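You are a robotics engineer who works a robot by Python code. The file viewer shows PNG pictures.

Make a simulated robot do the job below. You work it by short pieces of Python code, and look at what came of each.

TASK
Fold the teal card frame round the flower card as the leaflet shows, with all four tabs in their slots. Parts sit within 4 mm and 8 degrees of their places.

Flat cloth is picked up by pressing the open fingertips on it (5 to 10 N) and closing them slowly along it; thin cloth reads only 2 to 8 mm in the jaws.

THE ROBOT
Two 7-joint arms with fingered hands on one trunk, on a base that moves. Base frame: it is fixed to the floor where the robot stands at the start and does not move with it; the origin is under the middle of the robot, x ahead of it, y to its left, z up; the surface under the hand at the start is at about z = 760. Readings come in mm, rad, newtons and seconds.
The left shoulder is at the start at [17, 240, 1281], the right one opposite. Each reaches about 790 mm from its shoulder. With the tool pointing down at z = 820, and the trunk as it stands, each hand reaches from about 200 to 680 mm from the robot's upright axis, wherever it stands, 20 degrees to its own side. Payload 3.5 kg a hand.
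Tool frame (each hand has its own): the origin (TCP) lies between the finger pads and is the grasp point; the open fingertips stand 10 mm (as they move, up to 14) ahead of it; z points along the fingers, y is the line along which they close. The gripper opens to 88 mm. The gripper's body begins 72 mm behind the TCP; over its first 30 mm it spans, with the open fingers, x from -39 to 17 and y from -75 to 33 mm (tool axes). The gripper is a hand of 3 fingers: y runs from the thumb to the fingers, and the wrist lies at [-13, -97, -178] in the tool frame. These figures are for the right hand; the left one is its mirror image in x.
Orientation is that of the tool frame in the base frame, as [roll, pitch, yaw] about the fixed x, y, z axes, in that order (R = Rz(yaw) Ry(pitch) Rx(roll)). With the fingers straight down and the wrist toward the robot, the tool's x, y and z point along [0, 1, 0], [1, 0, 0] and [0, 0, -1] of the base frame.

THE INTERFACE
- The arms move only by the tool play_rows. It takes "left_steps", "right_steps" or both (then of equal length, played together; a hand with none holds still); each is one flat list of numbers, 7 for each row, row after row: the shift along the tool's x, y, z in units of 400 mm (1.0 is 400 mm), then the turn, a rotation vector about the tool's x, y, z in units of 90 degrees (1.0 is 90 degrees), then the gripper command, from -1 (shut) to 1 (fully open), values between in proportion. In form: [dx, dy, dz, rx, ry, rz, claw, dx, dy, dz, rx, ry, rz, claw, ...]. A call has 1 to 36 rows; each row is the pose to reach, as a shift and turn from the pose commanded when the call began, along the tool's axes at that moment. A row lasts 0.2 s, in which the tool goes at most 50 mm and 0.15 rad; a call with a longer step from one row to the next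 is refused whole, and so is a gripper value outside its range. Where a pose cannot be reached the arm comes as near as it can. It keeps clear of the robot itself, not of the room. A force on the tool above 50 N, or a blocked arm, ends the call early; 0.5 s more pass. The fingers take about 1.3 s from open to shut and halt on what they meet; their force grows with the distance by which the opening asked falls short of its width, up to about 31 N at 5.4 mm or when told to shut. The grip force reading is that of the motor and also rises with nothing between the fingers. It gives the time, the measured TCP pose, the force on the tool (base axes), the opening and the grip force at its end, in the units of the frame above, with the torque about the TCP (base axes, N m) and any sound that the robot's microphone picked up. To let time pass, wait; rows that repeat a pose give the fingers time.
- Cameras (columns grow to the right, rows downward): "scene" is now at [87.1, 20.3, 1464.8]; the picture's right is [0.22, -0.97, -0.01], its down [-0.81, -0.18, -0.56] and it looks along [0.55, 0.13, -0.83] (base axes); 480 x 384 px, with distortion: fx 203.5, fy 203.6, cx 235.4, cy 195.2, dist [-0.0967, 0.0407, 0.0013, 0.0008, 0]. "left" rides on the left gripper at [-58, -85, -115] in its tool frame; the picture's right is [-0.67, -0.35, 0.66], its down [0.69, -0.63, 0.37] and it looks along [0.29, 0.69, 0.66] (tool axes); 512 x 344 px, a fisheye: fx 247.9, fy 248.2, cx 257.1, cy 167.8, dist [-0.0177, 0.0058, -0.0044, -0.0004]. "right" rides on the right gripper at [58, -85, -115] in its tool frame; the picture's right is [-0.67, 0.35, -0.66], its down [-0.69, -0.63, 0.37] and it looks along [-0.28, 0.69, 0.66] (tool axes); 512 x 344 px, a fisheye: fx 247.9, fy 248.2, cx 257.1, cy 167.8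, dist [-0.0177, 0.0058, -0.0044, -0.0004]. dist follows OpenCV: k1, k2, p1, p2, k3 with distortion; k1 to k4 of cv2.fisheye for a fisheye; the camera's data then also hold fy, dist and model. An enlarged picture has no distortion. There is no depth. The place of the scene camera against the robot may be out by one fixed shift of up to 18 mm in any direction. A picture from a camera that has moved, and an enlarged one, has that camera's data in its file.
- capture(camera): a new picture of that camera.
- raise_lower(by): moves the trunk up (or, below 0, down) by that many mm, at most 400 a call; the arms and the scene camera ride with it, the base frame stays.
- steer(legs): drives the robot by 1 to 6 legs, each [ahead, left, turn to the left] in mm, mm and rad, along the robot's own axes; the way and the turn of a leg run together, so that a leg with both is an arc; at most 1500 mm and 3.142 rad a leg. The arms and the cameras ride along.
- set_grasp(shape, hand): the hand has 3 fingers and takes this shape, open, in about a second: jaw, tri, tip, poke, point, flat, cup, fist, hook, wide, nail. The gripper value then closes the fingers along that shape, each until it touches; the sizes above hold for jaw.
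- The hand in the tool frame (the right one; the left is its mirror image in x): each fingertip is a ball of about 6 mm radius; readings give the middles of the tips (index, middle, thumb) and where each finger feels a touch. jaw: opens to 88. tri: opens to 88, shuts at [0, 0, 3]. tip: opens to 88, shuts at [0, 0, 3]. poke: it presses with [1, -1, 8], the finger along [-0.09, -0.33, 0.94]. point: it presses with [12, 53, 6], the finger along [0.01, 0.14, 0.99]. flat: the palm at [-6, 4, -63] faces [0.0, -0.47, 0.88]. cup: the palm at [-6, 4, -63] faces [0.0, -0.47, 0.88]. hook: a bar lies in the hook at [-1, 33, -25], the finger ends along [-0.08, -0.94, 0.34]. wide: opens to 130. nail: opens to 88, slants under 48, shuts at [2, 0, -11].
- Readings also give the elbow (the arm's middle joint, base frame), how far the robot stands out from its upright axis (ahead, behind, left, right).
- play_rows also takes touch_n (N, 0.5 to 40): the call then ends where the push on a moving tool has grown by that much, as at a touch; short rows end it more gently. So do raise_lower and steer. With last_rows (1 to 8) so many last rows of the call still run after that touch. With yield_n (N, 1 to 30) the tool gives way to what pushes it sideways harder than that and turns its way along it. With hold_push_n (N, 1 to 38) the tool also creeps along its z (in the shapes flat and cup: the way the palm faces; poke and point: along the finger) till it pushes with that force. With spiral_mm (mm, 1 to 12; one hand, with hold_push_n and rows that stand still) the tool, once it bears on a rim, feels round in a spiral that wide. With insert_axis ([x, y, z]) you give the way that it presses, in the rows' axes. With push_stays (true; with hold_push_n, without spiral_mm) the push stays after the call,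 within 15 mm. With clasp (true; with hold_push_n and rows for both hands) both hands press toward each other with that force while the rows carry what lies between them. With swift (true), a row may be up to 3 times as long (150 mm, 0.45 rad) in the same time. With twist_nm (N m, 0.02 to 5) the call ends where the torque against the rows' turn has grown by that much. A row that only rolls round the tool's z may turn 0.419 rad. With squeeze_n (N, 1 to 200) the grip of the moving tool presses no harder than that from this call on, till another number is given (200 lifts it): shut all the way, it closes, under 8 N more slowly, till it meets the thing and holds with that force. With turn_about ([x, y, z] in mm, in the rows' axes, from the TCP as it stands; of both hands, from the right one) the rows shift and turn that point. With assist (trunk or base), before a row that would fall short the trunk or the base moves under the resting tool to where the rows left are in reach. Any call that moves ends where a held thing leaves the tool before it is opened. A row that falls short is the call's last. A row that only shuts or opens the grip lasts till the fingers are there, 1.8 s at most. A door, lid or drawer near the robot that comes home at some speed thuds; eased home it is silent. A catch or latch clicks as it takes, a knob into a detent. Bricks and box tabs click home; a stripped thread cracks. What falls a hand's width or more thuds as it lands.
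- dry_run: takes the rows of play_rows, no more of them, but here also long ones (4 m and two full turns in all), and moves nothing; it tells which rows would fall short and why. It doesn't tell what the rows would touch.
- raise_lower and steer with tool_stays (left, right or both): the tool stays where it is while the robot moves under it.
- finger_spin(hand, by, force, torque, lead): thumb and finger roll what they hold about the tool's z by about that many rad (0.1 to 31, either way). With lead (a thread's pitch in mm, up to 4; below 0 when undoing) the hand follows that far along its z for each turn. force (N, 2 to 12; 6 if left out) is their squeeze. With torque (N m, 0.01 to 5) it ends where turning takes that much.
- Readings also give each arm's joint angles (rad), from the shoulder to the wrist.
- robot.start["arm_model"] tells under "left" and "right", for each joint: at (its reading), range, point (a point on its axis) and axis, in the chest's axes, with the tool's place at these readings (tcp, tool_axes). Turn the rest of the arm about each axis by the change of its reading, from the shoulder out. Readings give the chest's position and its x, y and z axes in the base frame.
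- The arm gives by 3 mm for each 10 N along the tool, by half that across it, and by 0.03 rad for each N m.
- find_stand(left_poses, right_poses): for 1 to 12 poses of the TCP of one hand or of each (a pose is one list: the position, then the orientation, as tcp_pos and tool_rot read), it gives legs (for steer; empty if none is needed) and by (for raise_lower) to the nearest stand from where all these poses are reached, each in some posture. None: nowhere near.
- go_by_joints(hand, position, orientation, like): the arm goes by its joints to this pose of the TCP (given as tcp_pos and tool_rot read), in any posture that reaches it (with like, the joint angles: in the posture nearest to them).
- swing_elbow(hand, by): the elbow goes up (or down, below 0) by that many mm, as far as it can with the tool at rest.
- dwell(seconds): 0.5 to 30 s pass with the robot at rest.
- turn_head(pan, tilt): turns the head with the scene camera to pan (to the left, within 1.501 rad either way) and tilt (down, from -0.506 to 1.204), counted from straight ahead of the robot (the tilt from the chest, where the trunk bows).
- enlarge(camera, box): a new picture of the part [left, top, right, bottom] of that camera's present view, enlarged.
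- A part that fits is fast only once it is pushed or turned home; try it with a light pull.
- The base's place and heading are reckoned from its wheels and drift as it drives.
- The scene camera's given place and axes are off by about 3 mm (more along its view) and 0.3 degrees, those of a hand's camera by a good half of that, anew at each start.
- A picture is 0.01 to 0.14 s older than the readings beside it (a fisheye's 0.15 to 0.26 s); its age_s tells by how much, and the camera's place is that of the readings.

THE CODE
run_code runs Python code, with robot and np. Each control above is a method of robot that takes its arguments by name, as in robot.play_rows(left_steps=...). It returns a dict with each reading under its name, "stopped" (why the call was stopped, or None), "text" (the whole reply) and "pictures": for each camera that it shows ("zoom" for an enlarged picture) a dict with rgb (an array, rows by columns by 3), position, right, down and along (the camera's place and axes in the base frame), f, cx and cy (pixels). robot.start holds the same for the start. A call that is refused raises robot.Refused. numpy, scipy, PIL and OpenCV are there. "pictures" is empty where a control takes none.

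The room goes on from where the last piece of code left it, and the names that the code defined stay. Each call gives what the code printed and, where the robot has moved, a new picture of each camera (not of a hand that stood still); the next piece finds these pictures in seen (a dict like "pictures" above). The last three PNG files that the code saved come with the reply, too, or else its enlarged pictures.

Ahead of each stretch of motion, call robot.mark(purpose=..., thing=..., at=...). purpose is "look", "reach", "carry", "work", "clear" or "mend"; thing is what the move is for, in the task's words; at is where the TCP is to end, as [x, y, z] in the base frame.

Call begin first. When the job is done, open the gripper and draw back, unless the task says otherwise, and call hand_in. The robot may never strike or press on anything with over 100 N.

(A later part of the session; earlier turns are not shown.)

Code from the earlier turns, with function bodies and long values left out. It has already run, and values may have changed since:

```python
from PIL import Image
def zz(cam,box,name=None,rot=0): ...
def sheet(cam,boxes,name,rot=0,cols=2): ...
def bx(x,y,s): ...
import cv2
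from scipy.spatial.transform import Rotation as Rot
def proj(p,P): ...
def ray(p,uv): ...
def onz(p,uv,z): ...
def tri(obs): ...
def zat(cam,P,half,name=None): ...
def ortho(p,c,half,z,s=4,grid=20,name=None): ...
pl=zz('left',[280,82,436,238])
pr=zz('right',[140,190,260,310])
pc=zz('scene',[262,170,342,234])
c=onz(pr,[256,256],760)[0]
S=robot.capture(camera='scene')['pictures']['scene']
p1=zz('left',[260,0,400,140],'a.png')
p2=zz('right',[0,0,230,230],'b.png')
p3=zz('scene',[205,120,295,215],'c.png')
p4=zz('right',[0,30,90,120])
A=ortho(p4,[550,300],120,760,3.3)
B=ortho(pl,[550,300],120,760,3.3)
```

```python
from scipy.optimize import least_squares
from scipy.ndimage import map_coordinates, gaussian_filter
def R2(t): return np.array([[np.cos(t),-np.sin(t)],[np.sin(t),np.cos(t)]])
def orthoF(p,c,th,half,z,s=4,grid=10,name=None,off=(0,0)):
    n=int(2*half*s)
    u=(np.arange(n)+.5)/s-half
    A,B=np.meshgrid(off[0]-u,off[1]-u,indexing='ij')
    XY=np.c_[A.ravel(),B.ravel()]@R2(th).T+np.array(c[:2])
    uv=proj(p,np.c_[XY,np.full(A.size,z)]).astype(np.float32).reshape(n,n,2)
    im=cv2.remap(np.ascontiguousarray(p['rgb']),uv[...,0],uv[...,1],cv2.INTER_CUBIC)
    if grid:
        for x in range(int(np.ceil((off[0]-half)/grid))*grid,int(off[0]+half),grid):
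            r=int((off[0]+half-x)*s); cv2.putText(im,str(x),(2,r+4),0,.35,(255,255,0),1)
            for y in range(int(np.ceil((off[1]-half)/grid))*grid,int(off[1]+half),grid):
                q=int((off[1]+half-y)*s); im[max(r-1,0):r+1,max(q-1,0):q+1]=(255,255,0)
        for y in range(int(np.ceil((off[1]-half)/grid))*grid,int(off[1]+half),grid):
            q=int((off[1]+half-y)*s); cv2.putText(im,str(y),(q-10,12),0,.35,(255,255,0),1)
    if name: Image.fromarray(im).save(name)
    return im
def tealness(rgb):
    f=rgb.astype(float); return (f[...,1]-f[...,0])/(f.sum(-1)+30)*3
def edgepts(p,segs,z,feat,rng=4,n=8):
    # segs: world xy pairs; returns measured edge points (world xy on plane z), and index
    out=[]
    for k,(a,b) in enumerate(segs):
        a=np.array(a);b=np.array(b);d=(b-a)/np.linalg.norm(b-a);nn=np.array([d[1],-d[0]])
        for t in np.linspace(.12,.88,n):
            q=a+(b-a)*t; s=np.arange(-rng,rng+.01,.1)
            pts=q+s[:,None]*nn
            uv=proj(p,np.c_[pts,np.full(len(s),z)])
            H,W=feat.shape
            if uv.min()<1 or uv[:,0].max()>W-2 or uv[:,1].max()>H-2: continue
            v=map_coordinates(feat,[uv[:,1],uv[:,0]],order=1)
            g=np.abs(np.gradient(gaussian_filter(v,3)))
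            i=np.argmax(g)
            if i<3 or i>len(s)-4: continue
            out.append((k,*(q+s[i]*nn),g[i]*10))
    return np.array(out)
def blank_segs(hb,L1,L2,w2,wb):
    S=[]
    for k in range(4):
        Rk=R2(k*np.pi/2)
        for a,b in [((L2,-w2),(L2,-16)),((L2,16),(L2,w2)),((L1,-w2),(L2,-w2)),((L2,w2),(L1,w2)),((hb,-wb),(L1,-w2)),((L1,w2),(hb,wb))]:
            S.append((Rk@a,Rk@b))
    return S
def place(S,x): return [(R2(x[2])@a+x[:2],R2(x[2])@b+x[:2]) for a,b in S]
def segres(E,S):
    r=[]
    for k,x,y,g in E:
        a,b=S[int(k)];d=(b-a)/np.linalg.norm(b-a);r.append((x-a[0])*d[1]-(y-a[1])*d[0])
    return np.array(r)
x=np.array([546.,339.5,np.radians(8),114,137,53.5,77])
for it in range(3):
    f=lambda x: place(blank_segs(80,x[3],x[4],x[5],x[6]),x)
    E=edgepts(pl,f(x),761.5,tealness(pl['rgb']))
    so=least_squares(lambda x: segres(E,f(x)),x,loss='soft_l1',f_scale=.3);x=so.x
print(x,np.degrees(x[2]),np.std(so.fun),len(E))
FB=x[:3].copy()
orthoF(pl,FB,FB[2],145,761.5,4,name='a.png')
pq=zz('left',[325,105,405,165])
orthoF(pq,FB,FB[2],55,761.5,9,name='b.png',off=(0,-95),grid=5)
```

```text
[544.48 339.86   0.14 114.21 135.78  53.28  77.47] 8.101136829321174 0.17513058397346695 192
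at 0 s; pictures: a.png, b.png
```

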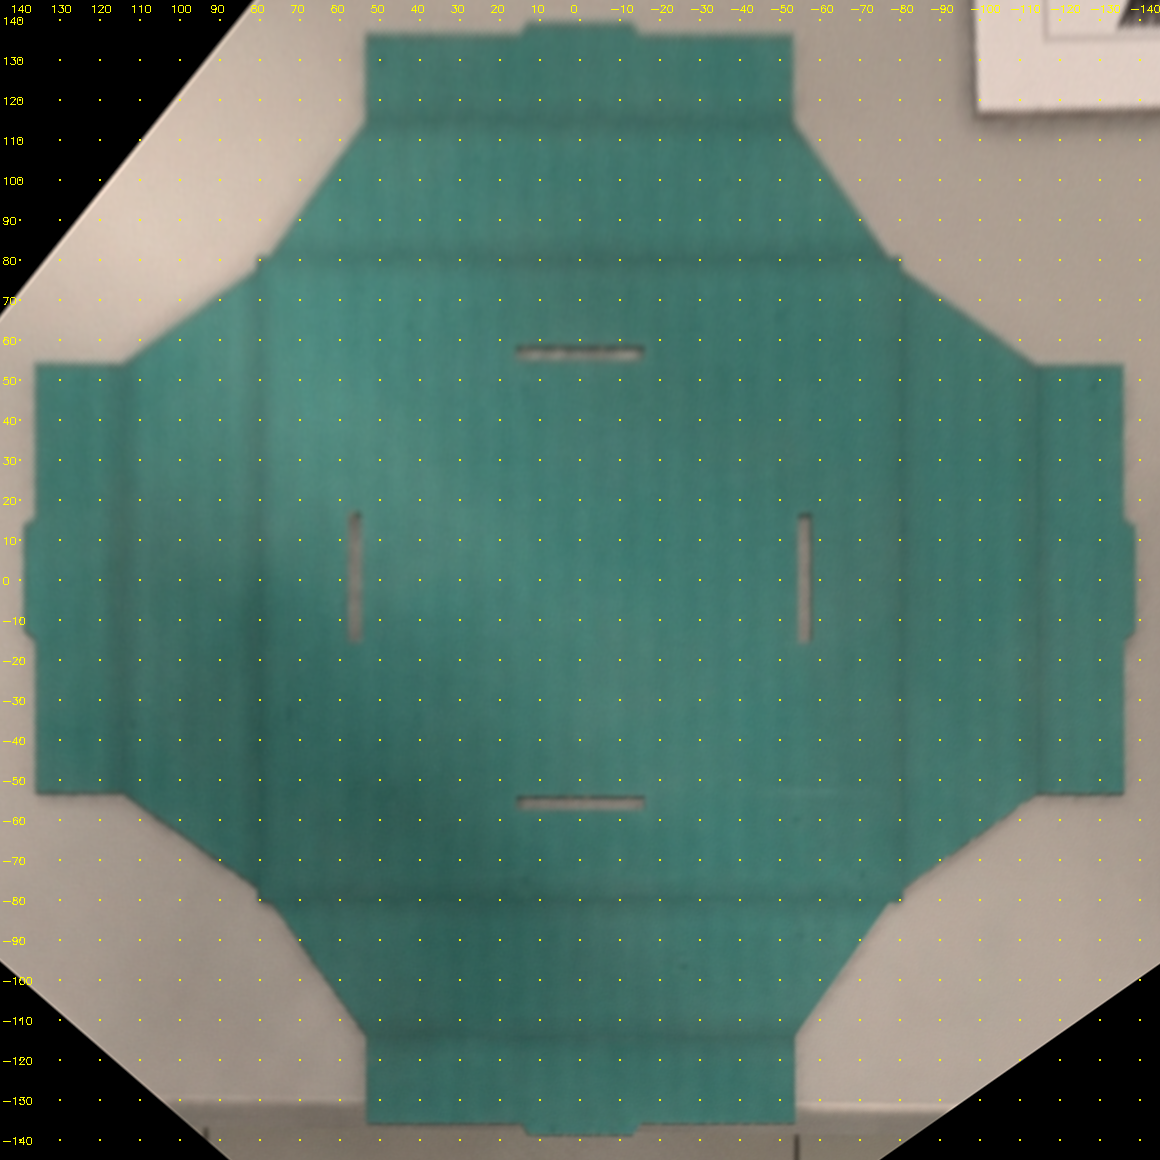

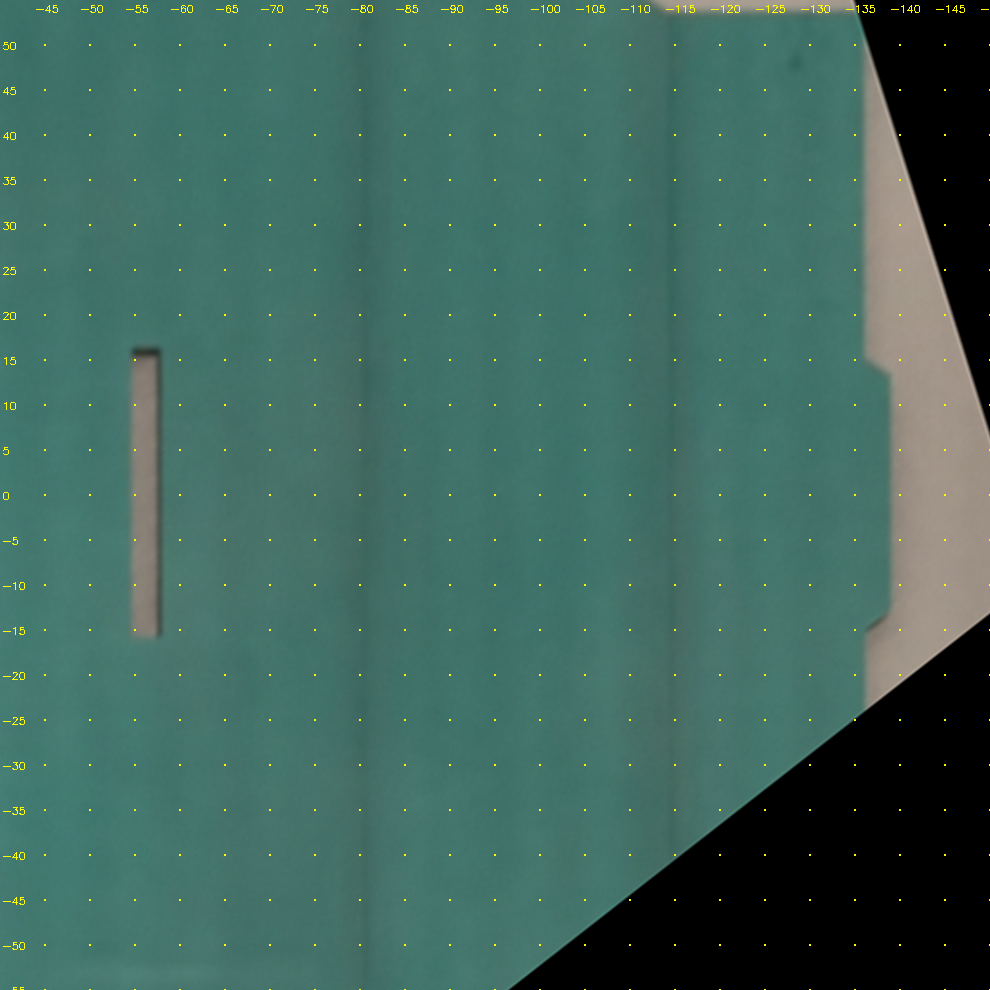

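```python
def card_segs(h,nd,nw):
    S=[]
    for k in range(4):
        Rk=R2(k*np.pi/2)
        for a,b in [((h,-h),(h,-nw)),((h,nw),(h,h)),((nd,-nw),(nd,nw)),((h,-nw),(nd,-nw)),((nd,nw),(h,nw))]:
            S.append((Rk@a,Rk@b))
    return S
def yel(rgb):
    f=rgb.astype(float); return (f[...,0]-f[...,2])/(f.sum(-1)+30)*3
x=np.array([581.,-140.5,np.radians(7.5),63.5,51.5,19])
for it in range(3):
    f=lambda x: place(card_segs(*x[3:]),x)
    E=edgepts(pr,f(x),761,yel(pr['rgb']),rng=3)
    E=E[E[:,3]>0.04]
    so=least_squares(lambda x: segres(E,f(x)),x,loss='cauchy',f_scale=.3);x=so.x
print(x,np.degrees(x[2]),np.median(np.abs(so.fun)),len(E))
CD=x.copy()
orthoF(pr,CD,CD[2],75,761,6,name='a.png')

# motion helpers
ST={'r':robot.start}
CMD={}
def Rm(rpy): return Rot.from_euler('xyz',rpy).as_matrix()
def rpy(R): return Rot.from_matrix(R).as_euler('xyz')
def meas(h): return np.array(ST['r'][h+'_tcp_pos'],float),Rm(ST['r'][h+'_tool_rot'])
def sync(h=None):
    for k in ([h] if h else ['left','right']): CMD[k]=meas(k)
sync()
GR={'left':1.,'right':1.}
R0=np.array([[0,1,0],[1,0,0],[0,0,-1.]]).T
def Rz(d): return Rot.from_euler('z',d,degrees=True).as_matrix()
def Rax(ax,d): return Rot.from_rotvec(np.array(ax,float)/np.linalg.norm(ax)*np.radians(d)).as_matrix()
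def rows_of(h,poses):
    p0,Q0=CMD[h];out=[]
    for p,Q,g in poses:
        out+=list(Q0.T@(np.array(p)-p0)/400)+list(Rot.from_matrix(Q0.T@Q).as_rotvec()/(np.pi/2))+[float(np.clip(g,-1,1))]
    return [float(v) for v in out]
def path(h,way,step=30,ang=0.11,n=None,ease=True,start=None,smooth=0):
    p,Q=CMD[h] if start is None else start[:2]; g=GR[h] if start is None else start[2]
    P=[np.array(p,float)];Qs=[Q];G=[g];T=[0]
    for w in way:
        p2=np.array(w[0],float);Q2=Qs[-1] if w[1] is None else w[1];g2=G[-1] if len(w)<3 or w[2] is None else w[2]
        d=max(np.linalg.norm(p2-P[-1])/step,Rot.from_matrix(Qs[-1].T@Q2).magnitude()/ang,abs(g2-G[-1])/0.3,1e-3)
        P.append(p2);Qs.append(Q2);G.append(g2);T.append(T[-1]+d)
    N=n or max(1,int(np.ceil(T[-1]*(1.2 if ease else 1))))
    s=np.arange(1,N+1)/N
    if ease: s=0.6*s+0.4*(1-np.cos(np.pi*s))/2
    def at(t):
        t=min(max(t,0),T[-1])
        i=min(np.searchsorted(T,t,side='left'),len(T)-1);i=max(i,1);a=(t-T[i-1])/(T[i]-T[i-1])
        return P[i-1]+(P[i]-P[i-1])*a, Qs[i-1]@Rot.from_rotvec(Rot.from_matrix(Qs[i-1].T@Qs[i]).as_rotvec()*a).as_matrix(), G[i-1]+(G[i]-G[i-1])*a
    out=[]
    for t in s*T[-1]:
        q=at(t)
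        if smooth:
            w=min(smooth,t,T[-1]-t)
            q=(np.mean([at(t+d)[0] for d in np.linspace(-w,w,7)],0),q[1],q[2])
        out.append(q)
    return out
def show(r,hs=('left','right')):
    for h in hs:
        p,Q=meas(h)
        print(h,'tcp',p,'err',p-CMD[h][0],'rot err %.3f'%Rot.from_matrix(Q.T@CMD[h][1]).magnitude(),'F',r[h+'_contact_force'],'w',r[h+'_gripper_width'],'gf',r[h+'_grasp_force'])
    ex=[l for l in r['text'].split('\n') if not any(l.startswith(k) for k in ['left_','right_','trunk','robot x','stands','chest','head','clock']) or 'touch' in l or 'feel' in l]
    print('t',r['clock'],'stopped',r['stopped'],ex)
def play(left=None,right=None,quiet=False,**kw):
    a={};L={'left':left,'right':right};n=max(len(v) for v in L.values() if v)
    for h,v in L.items():
        if v: L[h]=v=list(v)+[v[-1]]*(n-len(v)); a[h+'_steps']=rows_of(h,v)
    r=robot.play_rows(**a,**kw);ST['r']=r
    for h,v in L.items():
        if v:
            GR[h]=v[-1][2]
            if r['stopped'] or 'hold_push_n' in kw or 'yield_n' in kw: sync(h)
            else: CMD[h]=(np.array(v[-1][0]),v[-1][1])
    if not quiet: show(r,[h for h in L if L[h]])
    return r
def dry(left=None,right=None):
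    a={h+'_steps':rows_of(h,v) for h,v in {'left':left,'right':right}.items() if v}
    r=robot.dry_run(**a);print(r['text']);return r
def gw(w): return w/44-1
for yaw in [8,-20,30,45]:
    dry(right=path('right',[([CD[0],CD[1],850],Rz(yaw)@R0),([CD[0],CD[1],770],None)]))
```

```text
[ 581.38 -139.32    0.13   64.63   52.57   18.64] 7.485430801430315 0.09362597403543704 143
right hand would fall short: row 5, 6, 7, 8, 9, 10 (row 5: joint 5, 7 at its end (1 is at the shoulder); short by 32.0 mm and 0.035 rad; another posture of the arm reaches the last pose; with assist the robot looks for a place from which the rows are in reach)
right fingertips at the last pose, as now bent (base frame): [[628.0, -127.0, 768.0], [631.0, -141.0, 767.0], [531.0, -147.0, 769.0]]
every row is in reach
right fingertips at the last pose, as now bent (base frame): [[628.0, -151.0, 768.0], [625.0, -165.0, 767.0], [534.0, -122.0, 769.0]]
right hand would fall short: row 2, 3, 4, 5, 6, 7, 8, 9, 10 (row 2: joint 5, 7 at its end (1 is at the shoulder); short by 5.0 mm and 0.017 rad; another posture of the arm reaches the last pose; with assist the robot looks for a place from which the rows are in reach)
right fingertips at the last pose, as now bent (base frame): [[620.0, -110.0, 768.0], [628.0, -122.0, 767.0], [537.0, -165.0, 769.0]]
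right hand would fall short: row 2, 3, 4, 5, 6, 7, 8, 9, 10, 11, 12 (row 2: joint 5, 7 at its end (1 is at the shoulder); short by 5.0 mm and 0.035 rad; the last pose is in reach with the trunk moved by -100.0 mm; with assist the robot looks for a place from which the rows are in reach)
right fingertips at the last pose, as now bent (base frame): [[612.0, -101.0, 768.0], [622.0, -110.0, 767.0], [545.0, -175.0, 769.0]]
at 0 s; pictures: scene, a.png
```

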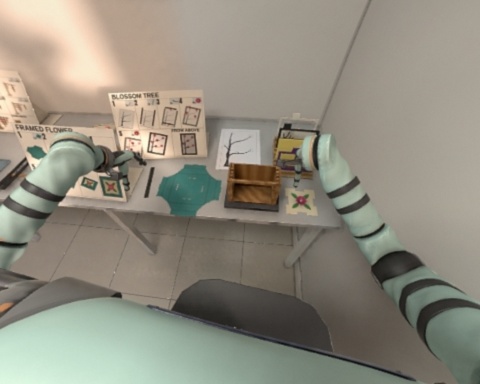

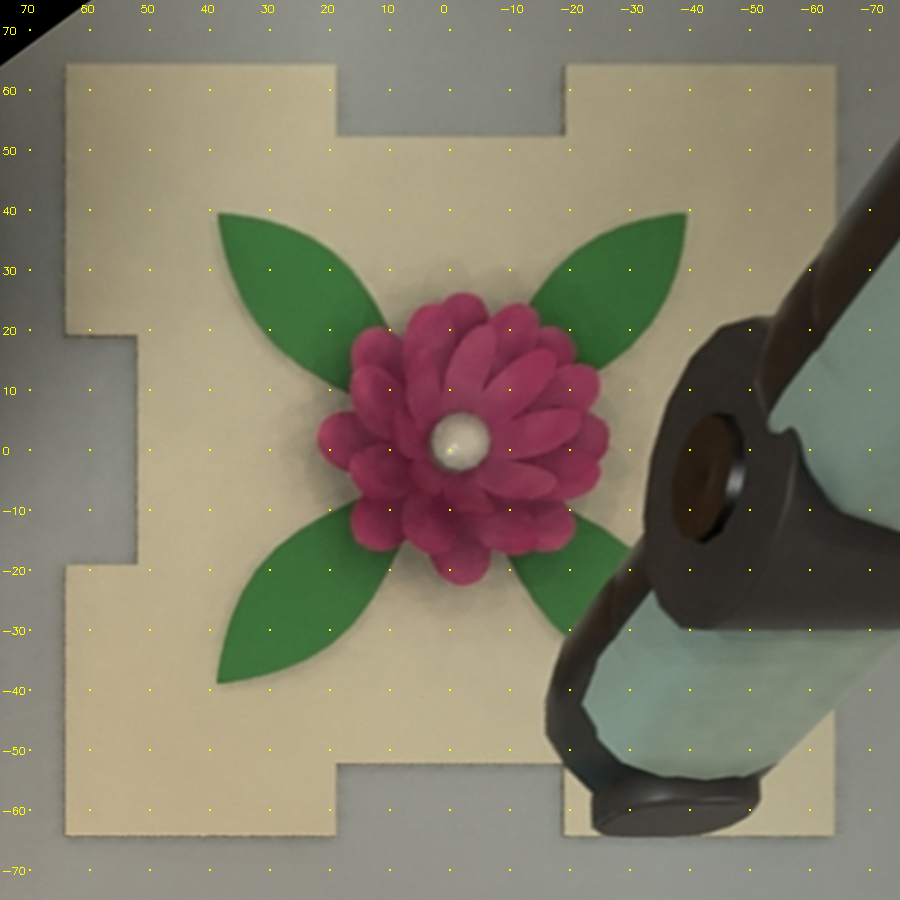

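```python
AM=robot.start['arm_model']
print(robot.start['chest axes'])
def chest(r=None):
    r=r or ST['r']; return np.array(r['chest position'],float),np.array(r['chest axes'],float).T
def fk(h,q,full=False):
    m=AM[h];R=np.eye(3);t=np.zeros(3);pts=[];axs=[]
    for i in range(7):
        a=np.array(m['axis'][i]);a=a/np.linalg.norm(a);p=np.array(m['point'][i])
        pts.append(R@p+t);axs.append(R@a)
        Ri=Rot.from_rotvec(a*(q[i]-m['at'][i])).as_matrix()
        t=t+R@(p-Ri@p);R=R@Ri
    P=R@np.array(m['tcp'])+t;Q=R@np.array(m['tool_axes']).T
    return (P,Q,np.array(pts),np.array(axs)) if full else (P,Q)
cp,cR=chest()
for h in ['left','right']:
    P,Q=fk(h,ST['r'][h+'_joint angles']);print(cp+cR@P,rpy(cR@Q), cp+cR.T@P)
def ik(h,P,Q,q0,ch=None,it=60,center=0.05):
    cp,cR=ch or chest();Pc=cR.T@(np.array(P)-cp);Qc=cR.T@Q
    rg=np.array(AM[h]['range']);q=np.clip(np.array(q0,float),rg[:,0],rg[:,1]);mid=rg.mean(1);hw=(rg[:,1]-rg[:,0])/2
    for k in range(it):
        p,R,pts,axs=fk(h,q,True)
        e=np.r_[(Pc-p)/300,Rot.from_matrix(Qc@R.T).as_rotvec()]
        J=np.vstack([np.cross(axs,p-pts).T/300,axs.T])
        Ji=J.T@np.linalg.inv(J@J.T+1e-3*np.eye(6))
        dq=Ji@e+(np.eye(7)-Ji@J)@(-center*((q-mid)/hw)**3*4)*(k<it-8)
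        dq*=min(1,.4/max(np.abs(dq).max(),1e-9));q=np.clip(q+dq,rg[:,0],rg[:,1])
    p,R,pts,axs=fk(h,q,True)
    err=np.linalg.norm(Pc-p)+300*Rot.from_matrix(Qc@R.T).magnitude()
    return q,err,np.min(np.minimum(q-rg[:,0],rg[:,1]-q)),cp+pts@cR.T
def iks(h,P,Q,ch=None,n=14):
    rg=np.array(AM[h]['range']);rs=np.random.RandomState(0);out=[]
    for k in range(n):
        s=ik(h,P,Q,rg[:,0]+(rg[:,1]-rg[:,0])*(.15+.7*rs.rand(7)),ch)
        if s[1]<2 and not any(np.abs(s[0]-o[0]).max()<.5 for o in out): out.append(s)
    return sorted(out,key=lambda s:-s[2])
for yaw in [-20,8,40]:
    print('yaw',yaw)
    for s in iks('right',[581,-139,772],Rz(yaw)@R0): print(s[0],'m %.2f'%s[2],'elbow',s[3][3])
```

```text
[[0.9996, 0.0, -0.0292], [0.0, 1.0, -0.0013], [0.0292, 0.0013, 0.9996]]
[ 385.12  403.56 1016.33] [-3.14  0.    1.57] [ 399.79  404.21 1041.47]
[524.45 -70.14 991.31] [3.14 0.   1.57] [ 540.38  -69.43 1023.4 ]
yaw -20
[ 1.17  0.19 -2.06  0.62 -2.37  0.74 -1.57] m 0.49 elbow [ 300.85 -218.89 1145.15]
[ 0.76  0.06 -0.53  0.61  0.12 -0.97  1.37] m 0.47 elbow [ 244.01 -215.29 1070.69]
[ 1.25 -0.3   2.35  0.62  0.47  0.25 -2.32] m 0.10 elbow [ 273.11 -120.73 1143.06]
yaw 8
[ 0.77  0.26 -0.82  0.72  0.6  -0.69  0.76] m 0.66 elbow [ 249.52 -265.65 1076.57]
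[ 1.12  0.34 -1.91  0.72 -2.41  0.4  -1.93] m 0.45 elbow [ 300.48 -262.67 1145.41]
[ 0.66  0.03 -0.12  0.71  0.26 -0.77  0.34] m 0.43 elbow [ 224.59 -221.32 1052.63]
[ 0.94 -0.34  1.36  0.72 -0.42 -0.61 -0.54] m 0.06 elbow [ 240.27 -131.78 1093.36]
[ 1.04 -0.35  1.66  0.72  2.33  0.55  2.14] m 0.05 elbow [ 251.19 -125.55 1109.33]
yaw 40
[ 1.07 -0.07  1.87  0.35  2.25  0.78  1.49] m 0.32 elbow [ 280.99 -201.47 1116.28]
[ 0.93 -0.05  1.02  0.34  0.17 -0.84 -1.02] m 0.31 elbow [ 271.32 -208.82 1101.95]
[ 0.87  0.17 -0.5   0.34  1.37 -0.69 -0.73] m 0.30 elbow [ 271.95 -238.61 1100.48]
[ 0.87  0.01  0.47  0.34  0.59 -0.82 -0.88] m 0.30 elbow [ 268.53 -219.35 1097.18]
[ 1.15  0.19 -2.5   0.34 -2.51 -0.45 -1.29] m 0.07 elbow [ 293.69 -231.53 1131.83]
at 0 s; pictures: none, as the robot has not moved
```

```python
S=robot.capture(camera='scene')['pictures']['scene']
print('wall floor line',onz(S,[[750/2.5,720/2.5],[735/2.5,575/2.5]],0))
print('table corners',onz(S,[[850/2.5,565/2.5],[520/2.5,293/2.5],[690/2.5,300/2.5]],760))
print('leaflet FF',onz(S,[[317/2.5,503/2.5],[358/2.5,420/2.5],[165/2.5,490/2.5]],760))
print('strip',onz(S,[[365/2.5,493/2.5],[381/2.5,418/2.5]],760))
print('leaflet BT',onz(S,[[518/2.5,392/2.5],[365/2.5,398/2.5]],760))
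print('base front',onz(S,[[560/2.5,698/2.5],[740/2.5,742/2.5]],250))
q0=np.array(ST['r']['right_joint angles'])
s=ik('right',[575,-139,900],Rz(8)@R0,[0.77,0.26,-0.82,0.72,0.6,-0.69,0.76]);print(s[0],s[1])
for a in np.linspace(0,1,11):
    P,Q,pts,_=fk('right',q0+(s[0]-q0)*a,True);print(cp+cR@P,(cR@Q)[:,2],cp+cR@pts[3],cp+cR@(P+Q@[58,-85,-115]))
```

```text
wall floor line [[ 408.56 -346.29    0.  ]
 [ 830.39 -273.64    0.  ]]
table corners [[ 499.43 -296.56  760.  ]
 [1046.47  405.31  760.  ]
 [1104.94   19.27  760.  ]]
leaflet FF [[420.98 570.77 760.  ]
 [606.89 589.38 760.  ]
 [383.59 860.97 760.  ]]
strip [[458.02 497.87 760.  ]
 [620.7  547.48 760.  ]]
leaflet BT [[739.13 312.45 760.  ]
 [662.36 603.3  760.  ]]
base front [[ 308.8   144.27  250.  ]
 [ 303.   -265.08  250.  ]]
[ 0.76  0.48 -0.76  1.31  0.8  -1.22  1.  ] 3.6791406014063675e-13
[524.45 -70.14 991.31] [ 0. -0. -1.] [ 238.14 -272.96 1066.39] [ 439.41  -12.11 1106.27]
[ 591.16  -91.84 1031.72] [ 0.38  0.01 -0.93] [ 239.61 -279.02 1068.81] [ 480.94  -19.5  1111.94]
[ 632.73  -95.65 1088.2 ] [ 0.69  0.06 -0.72] [ 240.98 -285.07 1071.34] [ 502.3   -23.95 1128.98]
[ 646.81  -76.41 1140.72] [ 0.86  0.2  -0.47] [ 242.26 -291.11 1073.99] [ 502.26  -22.41 1143.16]
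[ 638.36  -39.12 1169.79] [ 0.87  0.4  -0.29] [ 243.43 -297.12 1076.74] [ 487.5   -18.79 1144.37]
[ 617.13    2.48 1163.94] [ 0.74  0.61 -0.28] [ 244.51 -303.12 1079.6 ] [ 467.85  -19.44 1131.52]
[ 593.73   31.42 1123.65] [ 0.55  0.72 -0.43] [ 245.47 -309.09 1082.56] [ 451.63  -27.34 1110.54]
[ 576.07   33.98 1060.23] [ 0.36  0.67 -0.65] [ 246.33 -315.04 1085.62] [ 443.67  -40.36 1087.8 ]
[567.81   3.99 990.87] [ 0.19  0.5  -0.85] [ 247.09 -320.96 1088.79] [ 446.01  -54.81 1065.2 ]
[568.54 -56.5  932.89] [ 0.06  0.25 -0.97] [ 247.73 -326.85 1092.05] [ 459.27  -70.72 1040.95]
[ 575.03 -138.98  899.98] [ 0. -0. -1.] [ 248.26 -332.7  1095.41] [ 482.78  -93.38 1014.99]
at 0 s; pictures: none, as the robot has not moved
```

```python
def selfmotion(h,P,Q,q,ch=None,n=14,d=.12):
    out=[]
    for sg in [-1,1]:
        qq=np.array(q);prev=None
        for k in range(n):
            p,R,pts,axs=fk(h,qq,True);J=np.vstack([np.cross(axs,p-pts).T/300,axs.T]);v=np.linalg.svd(J)[2][-1]
            v=v*(np.sign(v@prev) if prev is not None else sg);prev=v
            s=ik(h,P,Q,qq+d*v*2,ch,it=10,center=0)
            if s[1]>2: break
            qq=s[0];out.append(s)
    return sorted(out,key=lambda s:s[3][3][1])
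Pp=[575,-139,965];Qp=Rz(12)@R0
s=ik('right',Pp,Qp,[0.77,0.26,-0.82,0.72,0.6,-0.69,0.76])
L=selfmotion('right',Pp,Qp,s[0],n=7)
for t in L: print(t[0],'m %.2f'%t[2],t[3][3])
like=min(L,key=lambda t:abs(t[3][3][1]+245))[0]
for a in np.linspace(0,1,11):
    P,Q,pts,_=fk('right',q0+(like-q0)*a,True);print(cp+cR@P,(cR@Q)[:,2],cp+cR@pts[3],cp+cR@(P+Q@[58,-85,-115]))
# leaflet top
d=ray(S,[[283/2.5,323/2.5]])[0];n=np.array([-np.sin(.14),np.cos(.14),0]);t=((np.array([421,571,760])-S['position'])@n)/(d@n);print('FF top right',S['position']+d*t)
d=ray(S,[[507/2.5,224/2.5]])[0];t=((np.array([739,312,760])-S['position'])@n)/(d@n);print('BT top right',S['position']+d*t)
```

```text
[ 1.14  0.77 -1.28  1.47  1.1  -1.06  1.23] m 1.05 [ 293.06 -376.1  1210.9 ]
[ 1.03  0.73 -1.11  1.46  1.07 -1.16  1.16] m 1.05 [ 283.66 -374.51 1183.17]
[ 1.25  0.79 -1.45  1.47  1.12 -0.96  1.3 ] m 1.05 [ 301.68 -373.07 1238.01]
[ 0.94  0.67 -0.94  1.46  1.04 -1.25  1.09] m 1.05 [ 273.61 -367.92 1155.4 ]
[ 1.36  0.79 -1.63  1.47  1.13 -0.86  1.37] m 0.94 [ 309.45 -365.76 1264.09]
[ 1.47  0.78 -1.8   1.47  1.13 -0.76  1.45] m 0.77 [ 316.26 -354.41 1288.77]
[ 1.57  0.75 -1.96  1.46  1.12 -0.65  1.53] m 0.60 [ 321.98 -339.29 1311.56]
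[ 0.77  0.5  -0.62  1.45  0.93 -1.43  0.93] m 0.90 [ 252.57 -338.68 1103.56]
[ 0.71  0.39 -0.46  1.45  0.86 -1.5   0.84] m 0.80 [ 242.36 -316.36 1081.97]
[ 0.67  0.28 -0.32  1.44  0.78 -1.56  0.73] m 0.68 [ 233.01 -289.95 1064.92]
[ 0.64  0.16 -0.17  1.44  0.69 -1.61  0.62] m 0.56 [ 224.94 -260.81 1053.21]
[ 0.63  0.04 -0.03  1.44  0.59 -1.63  0.51] m 0.45 [ 218.47 -230.43 1047.15]
[ 0.64 -0.07  0.1   1.44  0.49 -1.64  0.39] m 0.33 [ 213.74 -200.24 1046.53]
[ 0.65 -0.18  0.24  1.44  0.38 -1.63  0.27] m 0.22 [ 210.74 -171.38 1050.78]
[524.45 -70.14 991.31] [ 0. -0. -1.] [ 238.14 -272.96 1066.39] [ 439.41  -12.11 1106.27]
[ 597.93  -90.98 1049.75] [ 0.42  0.03 -0.91] [ 236.59 -268.56 1064.31] [ 483.63  -21.19 1126.43]
[ 639.55 -102.29 1124.03] [ 0.74  0.06 -0.67] [ 234.95 -264.21 1062.28] [ 507.04  -29.9  1155.89]
[ 650.65  -95.22 1192.87] [ 0.91  0.15 -0.38] [ 233.21 -259.89 1060.27] [ 509.81  -33.43 1180.06]
[ 641.71  -69.21 1236.81] [ 0.94  0.3  -0.16] [ 231.38 -255.6  1058.3 ] [ 499.63  -32.75 1188.86]
[ 626.33  -33.38 1244.1 ] [ 0.87  0.47 -0.12] [ 229.46 -251.35 1056.37] [ 485.57  -32.92 1180.83]
[ 614.6    -3.12 1213.76] [ 0.76  0.6  -0.25] [ 227.45 -247.12 1054.46] [ 473.69  -38.58 1161.76]
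[ 609.21    6.2  1154.88] [ 0.62  0.6  -0.51] [ 225.35 -242.92 1052.59] [ 466.43  -50.34 1139.63]
[ 605.85  -14.66 1082.91] [ 0.45  0.46 -0.76] [ 223.15 -238.74 1050.74] [ 464.71  -65.36 1119.29]
[ 596.75  -65.83 1014.82] [ 0.24  0.23 -0.94] [ 220.86 -234.58 1048.93] [ 469.29  -81.31 1100.44]
[ 575.03 -138.98  964.98] [ 0. -0. -1.] [ 218.47 -230.43 1047.15] [ 479.82  -99.92 1079.99]
FF top right [ 572.64  592.37 1010.62]
BT top right [ 826.88  324.38 1048.78]
at 0 s; pictures: none, as the robot has not moved
```

```python
robot.mark(purpose='reach',thing='flower card',at=[581,-139,772])
r=robot.go_by_joints(hand='right',position=Pp,orientation=[float(v) for v in rpy(Qp)],like=[float(v) for v in like]);ST['r']=r
CMD['right']=(np.array(Pp,float),Qp)
show(r,['right']);print(r['right_joint angles'],r['right_elbow'],r['stands out'])
d=dry(right=path('right',[([580.5,-139,830],None,gw(68)),([580.5,-139,772],None)]))
```

```text
right tcp [ 574.8 -138.6  964.7] err [-0.2  0.4 -0.3] rot err 0.005 F [-0.6, -1.2, -0.2] w 87.7 gf 0.1
t 4.2 stopped None []
[0.632, 0.131, -0.131, 1.459, 0.674, -1.628, 0.597] [221.8, -250.9, 1049.8] [641.0, 230.0, 570.0, 312.0]
every row is in reach
right fingertips at the last pose, as now bent (base frame): [[627.0, -124.0, 770.0], [631.0, -137.0, 769.0], [532.0, -149.0, 771.0]]
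at 4 s; pictures: scene, right
```

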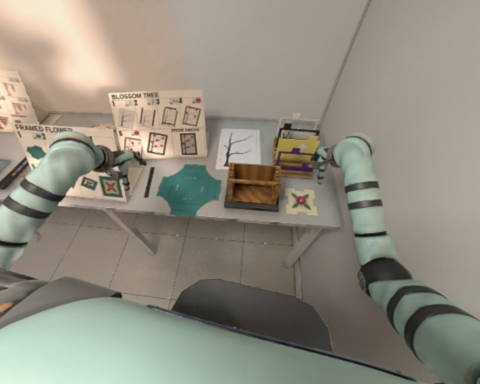

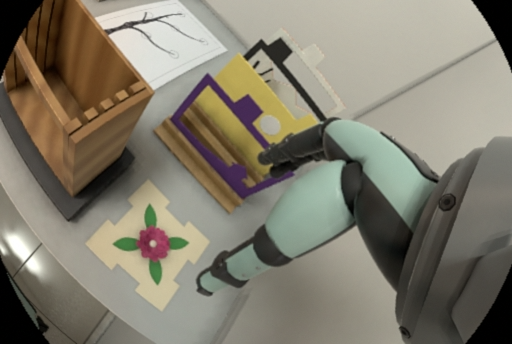

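```python
def fit_card(p,x0,z,dims=(64,52,19),rng=3,thr=0.04,feat=yel):
    x=np.array(x0[:3],float);S0=card_segs(*dims)
    for it in range(3):
        E=edgepts(p,place(S0,x),z,feat(p['rgb']),rng=rng);E=E[E[:,3]>thr]
        f=lambda y: segres(E,place([(a*y[3],b*y[3]) for a,b in S0],y))
        so=least_squares(f,np.r_[x[:3],1],loss='cauchy',f_scale=.3);x=so.x[:3]
    print('card',x[:2],'deg %.2f scale %.4f med %.2f n %d'%(np.degrees(x[2]),so.x[3],np.median(np.abs(so.fun)),len(E)))
    return x
p5=zat('right',[581,-139,761],72)
for z in [761,763]: c=fit_card(p5,CD,z); fit_card(pr,CD,z)
c=fit_card(p5,CD,762)
Qg=Qp
tp=np.array([c[0],c[1],0])+Qg@[1.5,0,0]
r=play(right=path('right',[([tp[0],tp[1],800],None,gw(64))],step=35))
print(r['right_fingertips'],r['right_elbow'])
p6=zat('right',[581,-139,770],100,'a.png')
```

```text
card [ 582.25 -138.32] deg 7.52 scale 1.0129 med 0.20 n 160
card [ 581.45 -139.41] deg 7.50 scale 1.0100 med 0.17 n 143
card [ 581.61 -138.08] deg 7.53 scale 1.0066 med 0.18 n 160
card [ 580.61 -138.63] deg 7.51 scale 1.0040 med 0.18 n 143
card [ 581.93 -138.21] deg 7.52 scale 1.0099 med 0.18 n 160
right tcp [ 581.4 -136.3  799.1] err [-0.21  0.45 -0.9 ] rot err 0.005 F [0.4, 0.0, -0.2] w 63.7 gf 0.0
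t 5.9 stopped None ["right joints allow a turn about the tool's z of: [1.047, -0.698]"]
[[5.2, 34.7, 2.8], [-9.6, 36.8, 4.1], [-0.9, -33.4, 2.6]] [226.3, -260.1, 1052.9]
at 6 s; pictures: scene, right, a.png
```

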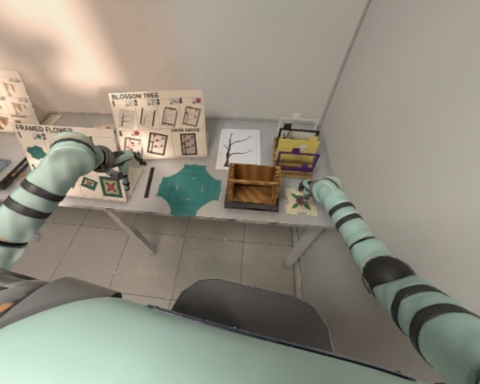

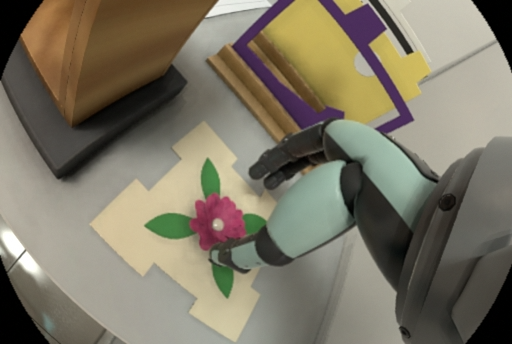

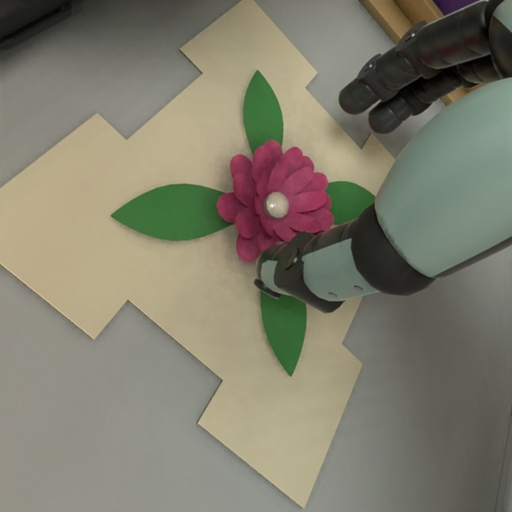

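```python
for z in [761,762,763,764]: fit_card(p6,c,z); fit_card(p5,c,z); print()
sheet('right',[bx(228,257,24),bx(270,172,26)],'a.png')
print(r['text'])
```

```text
card [ 582.43 -136.14] deg 7.45 scale 1.0133 med 0.21 n 132
card [ 582.24 -138.31] deg 7.51 scale 1.0129 med 0.22 n 160

card [ 581.79 -135.85] deg 7.45 scale 1.0063 med 0.27 n 129
card [ 581.93 -138.2 ] deg 7.54 scale 1.0099 med 0.19 n 160

card [ 581.12 -135.57] deg 7.45 scale 0.9993 med 0.26 n 128
card [ 581.6  -138.09] deg 7.53 scale 1.0066 med 0.18 n 160

card [ 580.51 -135.32] deg 7.46 scale 0.9928 med 0.24 n 127
card [ 581.29 -137.97] deg 7.52 scale 1.0035 med 0.20 n 160

clock: 5.9
left_tcp_pos: [388.5, 406.4, 1015.6]
left_tool_rot: [-3.137, 0.003, 1.57]
left_contact_force: [0.3, -0.5, -0.4]
left_ft_torque: [0.01, 0.02, -0.01]
left_gripper_width: 87.7
left_grasp_force: 0.1
left_shape: jaw
left_fingertips: [[-4.7, 48.3, 1.5], [8.8, 49.6, 2.7], [0.1, -50.2, 1.3]]
left_joint angles: [-0.073, 0.981, 0.161, 2.128, 1.299, -1.543, 0.819]
left_elbow: [22.4, 492.4, 1118.0]
right_tcp_pos: [581.4, -136.3, 799.1]
right_tool_rot: [-3.139, -0.003, 1.783]
right_contact_force: [0.4, 0.0, -0.2]
right_ft_torque: [0.0, 0.0, 0.01]
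right_gripper_width: 63.7
right_grasp_force: 0.0
right_shape: jaw
right_fingertips: [[5.2, 34.7, 2.8], [-9.6, 36.8, 4.1], [-0.9, -33.4, 2.6]]
right_joint angles: [0.648, 0.182, -0.41, 0.897, 0.525, -0.89, 0.461]
right_elbow: [226.3, -260.1, 1052.9]
right joints allow a turn about the tool's z of: [1.047, -0.698]
trunk travel left (down, up): [-355.0, 99.0]
robot x, y, heading: [0.6, 2.4, -0.001]
stands out: [643.0, 230.0, 570.0, 331.0]
chest position: [-19.9, 1.0, 1280.4]
chest axes: [[0.9996, -0.0001, -0.0292], [0.0, 1.0, -0.0012], [0.0292, 0.0012, 0.9996]]
head pan, tilt: [0.223, 0.948]
at 6 s; pictures: a.png
```

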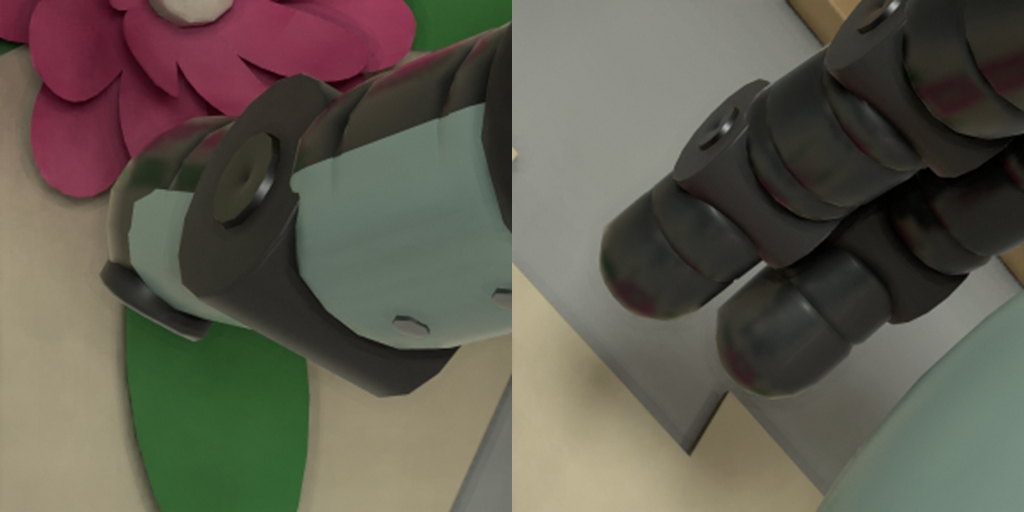

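```python
tp=np.array([582.3,-136.2,0])+Qg@[1.8,-1,0]
r=play(right=path('right',[([tp[0],tp[1],778],None)],step=12))
r=play(right=path('right',[([tp[0],tp[1],767],None)],n=6,ease=False),touch_n=2.5)
print(r['right_fingertips']);print([l for l in r['text'].split('\n') if 'right' in l])
p7=zat('right',[582,-136,770],100,'a.png')
```

```text
right tcp [ 580.9 -136.6  776. ] err [-0.05 -1.95 -2.  ] rot err 0.005 F [0.3, 0.3, 0.0] w 64.3 gf 0.1
t 6.9 stopped None ["right joints allow a turn about the tool's z of: [0.873, -0.349]"]
right tcp [ 583.1 -134.4  771.1] err [0. 0. 0.] rot err 0.000 F [0.9, 0.4, -0.5] w 63.8 gf 0.1
t 8.6 stopped stopped in row 6 (right hand): the force on the tool changed by as much as was asked; the commanded pose now lies on the row's line, as far along as the tool got ["right joints allow a turn about the tool's z of: [0.698, -0.349]", "stopped in row 6 (right hand): the force on the tool changed by as much as was asked; the commanded pose now lies on the row's line, as far along as the tool got"]
[[4.8, 37.9, 2.6], [-9.3, 38.0, 2.9], [-0.2, -39.0, 3.0]]
['right_tcp_pos: [583.1, -134.4, 771.1]', 'right_tool_rot: [-3.139, -0.003, 1.783]', 'right_contact_force: [0.9, 0.4, -0.5]', 'right_ft_torque: [0.04, -0.01, 0.01]', 'right_gripper_width: 63.8', 'right_grasp_force: 0.1', 'right_shape: jaw', 'right_fingertips: [[4.8, 37.9, 2.6], [-9.3, 38.0, 2.9], [-0.2, -39.0, 3.0]]', 'right_joint angles: [0.696, 0.148, -0.435, 0.707, 0.506, -0.73, 0.398]', 'right_elbow: [235.9, -245.1, 1062.8]', "right joints allow a turn about the tool's z of: [0.698, -0.349]", "stopped in row 6 (right hand): the force on the tool changed by as much as was asked; the commanded pose now lies on the row's line, as far along as the tool got"]
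at 9 s; pictures: scene, right, a.png
```

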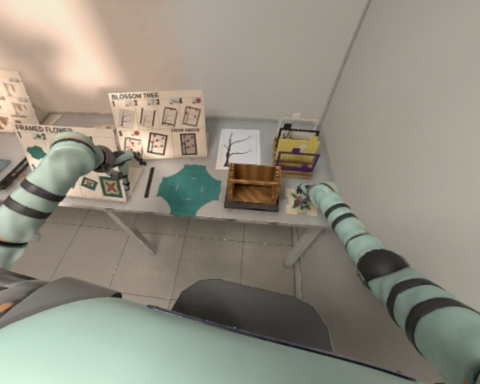

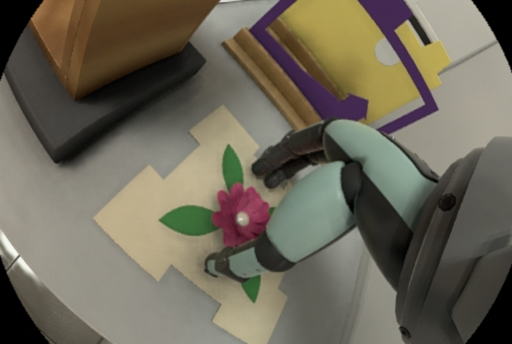

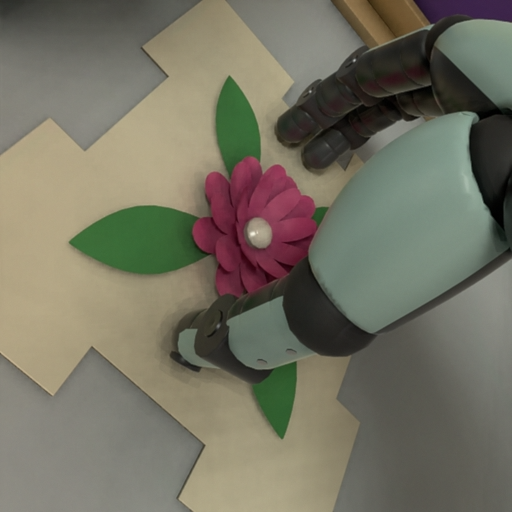

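```python
c7=fit_card(p7,c,761.3)
p,Q=CMD['right']
r=play(right=[(p+[0,0,0.3],Q,-1)],squeeze_n=5)
print(r['right_fingertips']);print([l for l in r['text'].split('\n') if 'feel' in l or 'touch' in l])
p8=zat('right',[582,-136,770],100,'a.png');c8=fit_card(p8,c7,761.3)
```

```text
card [ 582.13 -137.66] deg 7.61 scale 1.0139 med 0.16 n 103
right tcp [ 581.3 -134.3  771.9] err [-1.8  0.1  0.5] rot err 0.000 F [-0.7, 0.7, 0.3] w 39.0 gf 5.1
t 10.1 stopped None ['right_touch: [[3.6, 18.2, 2.9], [-7.8, 19.9, 3.6], [-1.1, -23.9, 1.9]]', "right joints allow a turn about the tool's z of: [0.698, -0.349]"]
[[5.0, 22.2, 2.6], [-8.9, 23.9, 3.4], [0.2, -27.7, 1.7]]
['right_touch: [[3.6, 18.2, 2.9], [-7.8, 19.9, 3.6], [-1.1, -23.9, 1.9]]']
card [ 579.73 -138.4 ] deg 8.17 scale 1.0132 med 0.18 n 106
at 10 s; pictures: scene, right, a.png
```

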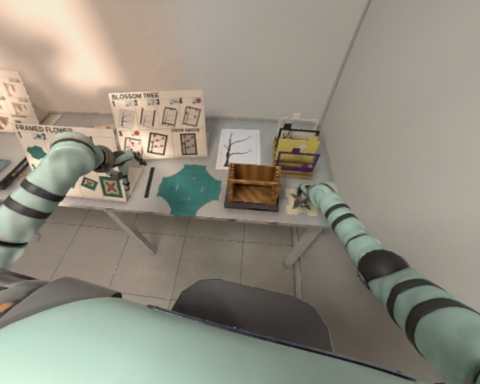

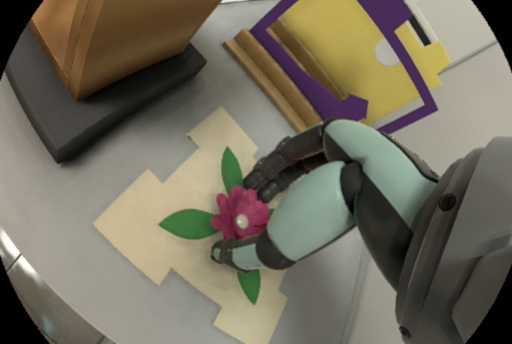

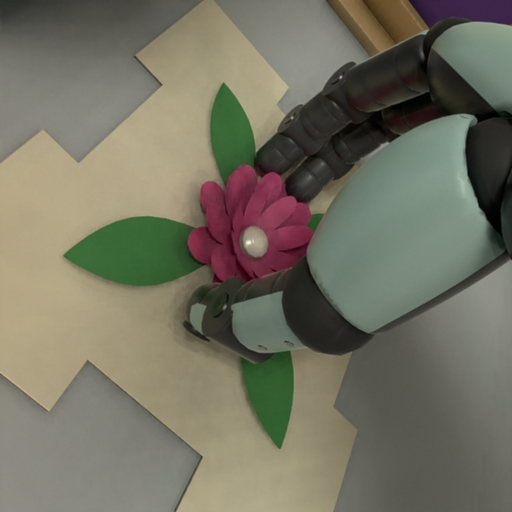

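```python
cp,cR=chest()
ch0=(np.array([-20,0,1280.]),cR)
qr=np.array([0.4,0.5,-0.3,1.5,0.7,-1.3,0.6]);ql=np.array([0.4,0.5,-0.3,1.5,0.7,-1.3,0.6])
for D in [400,440,480,520]:
  for dz in [0,-80]:
    ch=(ch0[0]+[0,0,dz],cR);res=[]
    for h,yaw,tilt,off in [('right',0,0,(150,0,10)),('right',0,0,(50,0,40)),('right',0,0,(-150,0,10)),('right',0,30,(-60,0,30)),('right',0,-30,(60,0,30)),('right',90,0,(0,-60,10)),('right',90,0,(0,150,10)),('right',45,0,(0,0,10)),('left',-90,0,(0,110,10)),('left',-90,0,(0,-150,10)),('left',-45,0,(0,50,10)),('left',0,0,(0,110,10))]:
        s=ik(h,np.array([D,0,760])+off,Rz(yaw)@Rax([0,1,0],tilt)@R0,qr,ch)
        res.append(s[2] if s[1]<2 else -s[1]/100)
    print(D,dz,np.array(res))
print('legs',onz(S,[[385/2.5,635/2.5],[718/2.5,665/2.5]],0))
```

```text
400 0 [0.29 0.48 0.49 0.58 0.39 0.76 0.13 0.7  0.85 0.16 0.82 0.7 ]
400 -80 [0.48 0.51 0.45 0.72 0.45 0.93 0.39 0.8  0.98 0.4  0.75 0.64]
440 0 [-0.4   0.47  0.47  0.56  0.37  0.66 -0.5   0.67  0.74 -0.47  0.78  0.69]
440 -80 [0.41 0.53 0.44 0.71 0.44 0.84 0.28 0.78 0.93 0.29 0.89 0.73]
480 0 [-0.85  0.43  0.47  0.51  0.32  0.52 -0.96  0.61  0.61 -0.93  0.73  0.67]
480 -80 [-0.26  0.53  0.45  0.66  0.43  0.73 -0.26  0.74  0.82 -0.21  0.85  0.73]
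520 0 [-1.29  0.33  0.46  0.41  0.23 -0.27 -1.41  0.51 -0.19 -1.38  0.64  0.64]
520 -80 [-0.73  0.5   0.46  0.59  0.4   0.59 -0.71  0.68  0.68 -0.69  0.79  0.73]
legs [[ 405.74  720.84    0.  ]
 [ 539.04 -246.63    0.  ]]
at 10 s; pictures: none, as the robot has not moved
```

```python
def track(h,poses,ch=None,every=3):
    q=np.array(ST['r'][h+'_joint angles'])
    for k,(p,Q,g) in enumerate(poses):
        s=ik(h,p,Q,q,ch,it=8,center=0);q=s[0]
        if k%every==0 or k==len(poses)-1: print(h,k,np.array(p),'err %.1f m %.2f'%(s[1],s[2]),'elbow',s[3][3],q)
    return q
p,Q=CMD['right']
Qc=Rz(-8.1)@Q
Rp=path('right',[(p+[-2,-3,70],None),([555,-140,935],None),([450,-30,990],Qc)],step=32,smooth=1.5)
QL=Rz(-10)@Rax([1,0,0],-35)@R0
Lp=path('left',[([400,200,1010],QL,gw(56))],n=len(Rp))
track('right',Rp);track('left',Lp)
d=dry(left=Lp,right=Rp)
```

```text
right 0 [ 582.61 -135.13  788.47] err 0.0 m 0.56 elbow [ 232.23 -251.25 1059.24] [ 0.68  0.16 -0.42  0.79  0.52 -0.81  0.43]
right 3 [ 574.54 -137.81  859.55] err 0.0 m 0.61 elbow [ 214.98 -273.76 1047.16] [ 0.6   0.21 -0.35  1.17  0.59 -1.17  0.55]
right 6 [ 543.59 -125.5   934.19] err 0.0 m 0.60 elbow [ 200.33 -274.23 1036.49] [ 0.55  0.2  -0.3   1.53  0.67 -1.56  0.72]
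right 9 [490.32 -72.24 968.88] err 0.0 m 0.45 elbow [ 176.05 -230.51 1019.25] [ 0.48  0.04 -0.35  1.76  0.57 -1.86  0.97]
right 12 [450. -30. 990.] err 0.0 m 0.30 elbow [ 155.44 -187.7  1013.6 ] [ 0.43 -0.1  -0.42  1.86  0.48 -2.04  1.11]
left 0 [ 388.72  395.86 1015.12] err 0.0 m 0.40 elbow [  27.49  491.44 1112.94] [-0.06  0.97  0.15  2.11  1.32 -1.54  0.82]
left 3 [ 391.32  350.61 1013.94] err 0.0 m 0.38 elbow [  38.37  483.52 1102.45] [-0.01  0.93  0.1   2.13  1.38 -1.52  0.86]
left 6 [ 394.61  293.55 1012.45] err 0.0 m 0.38 elbow [  52.46  468.25 1085.04] [ 0.04  0.86  0.03  2.13  1.44 -1.49  0.9 ]
left 9 [ 397.75  239.   1011.02] err 0.0 m 0.39 elbow [  65.31  447.31 1065.18] [ 0.09  0.77 -0.04  2.12  1.47 -1.44  0.91]
left 12 [ 400.  200. 1010.] err 0.0 m 0.42 elbow [  73.56  428.37 1050.12] [ 0.11  0.69 -0.08  2.1   1.47 -1.4   0.9 ]
every row is in reach
left fingertips at the last pose, as now bent (base frame): [[446.0, 184.0, 1012.0], [449.0, 195.0, 1003.0], [349.0, 206.0, 1010.0]]
right fingertips at the last pose, as now bent (base frame): [[469.0, -23.0, 986.0], [472.0, -37.0, 986.0], [419.0, -31.0, 987.0]]
at 10 s; pictures: scene
```

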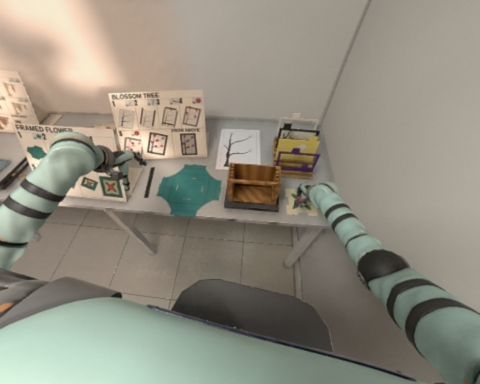

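```python
robot.mark(purpose='carry',thing='flower card',at=[544,340,773])
r=play(right=path('right',[(p+[-1,-2,45],None)],n=5))
p9=zat('right',CMD['right'][0],110,'a.png');c9=fit_card(p9,c8,meas('right')[0][2]-10.6)
```

```text
right tcp [ 579.  -137.   816.5] err [-3.1 -0.6  0.1] rot err 0.002 F [-1.2, 0.4, -0.2] w 37.7 gf 5.0
t 11.5 stopped None ['right_touch: [[3.6, 18.0, 3.2], [-8.2, 20.0, 3.5], [-3.0, -23.2, 2.5]]', "right joints allow a turn about the tool's z of: [1.222, -0.873]"]
card [ 580.9  -140.29] deg 8.81 scale 1.0181 med 0.47 n 109
at 11 s; pictures: scene, right, a.png
```

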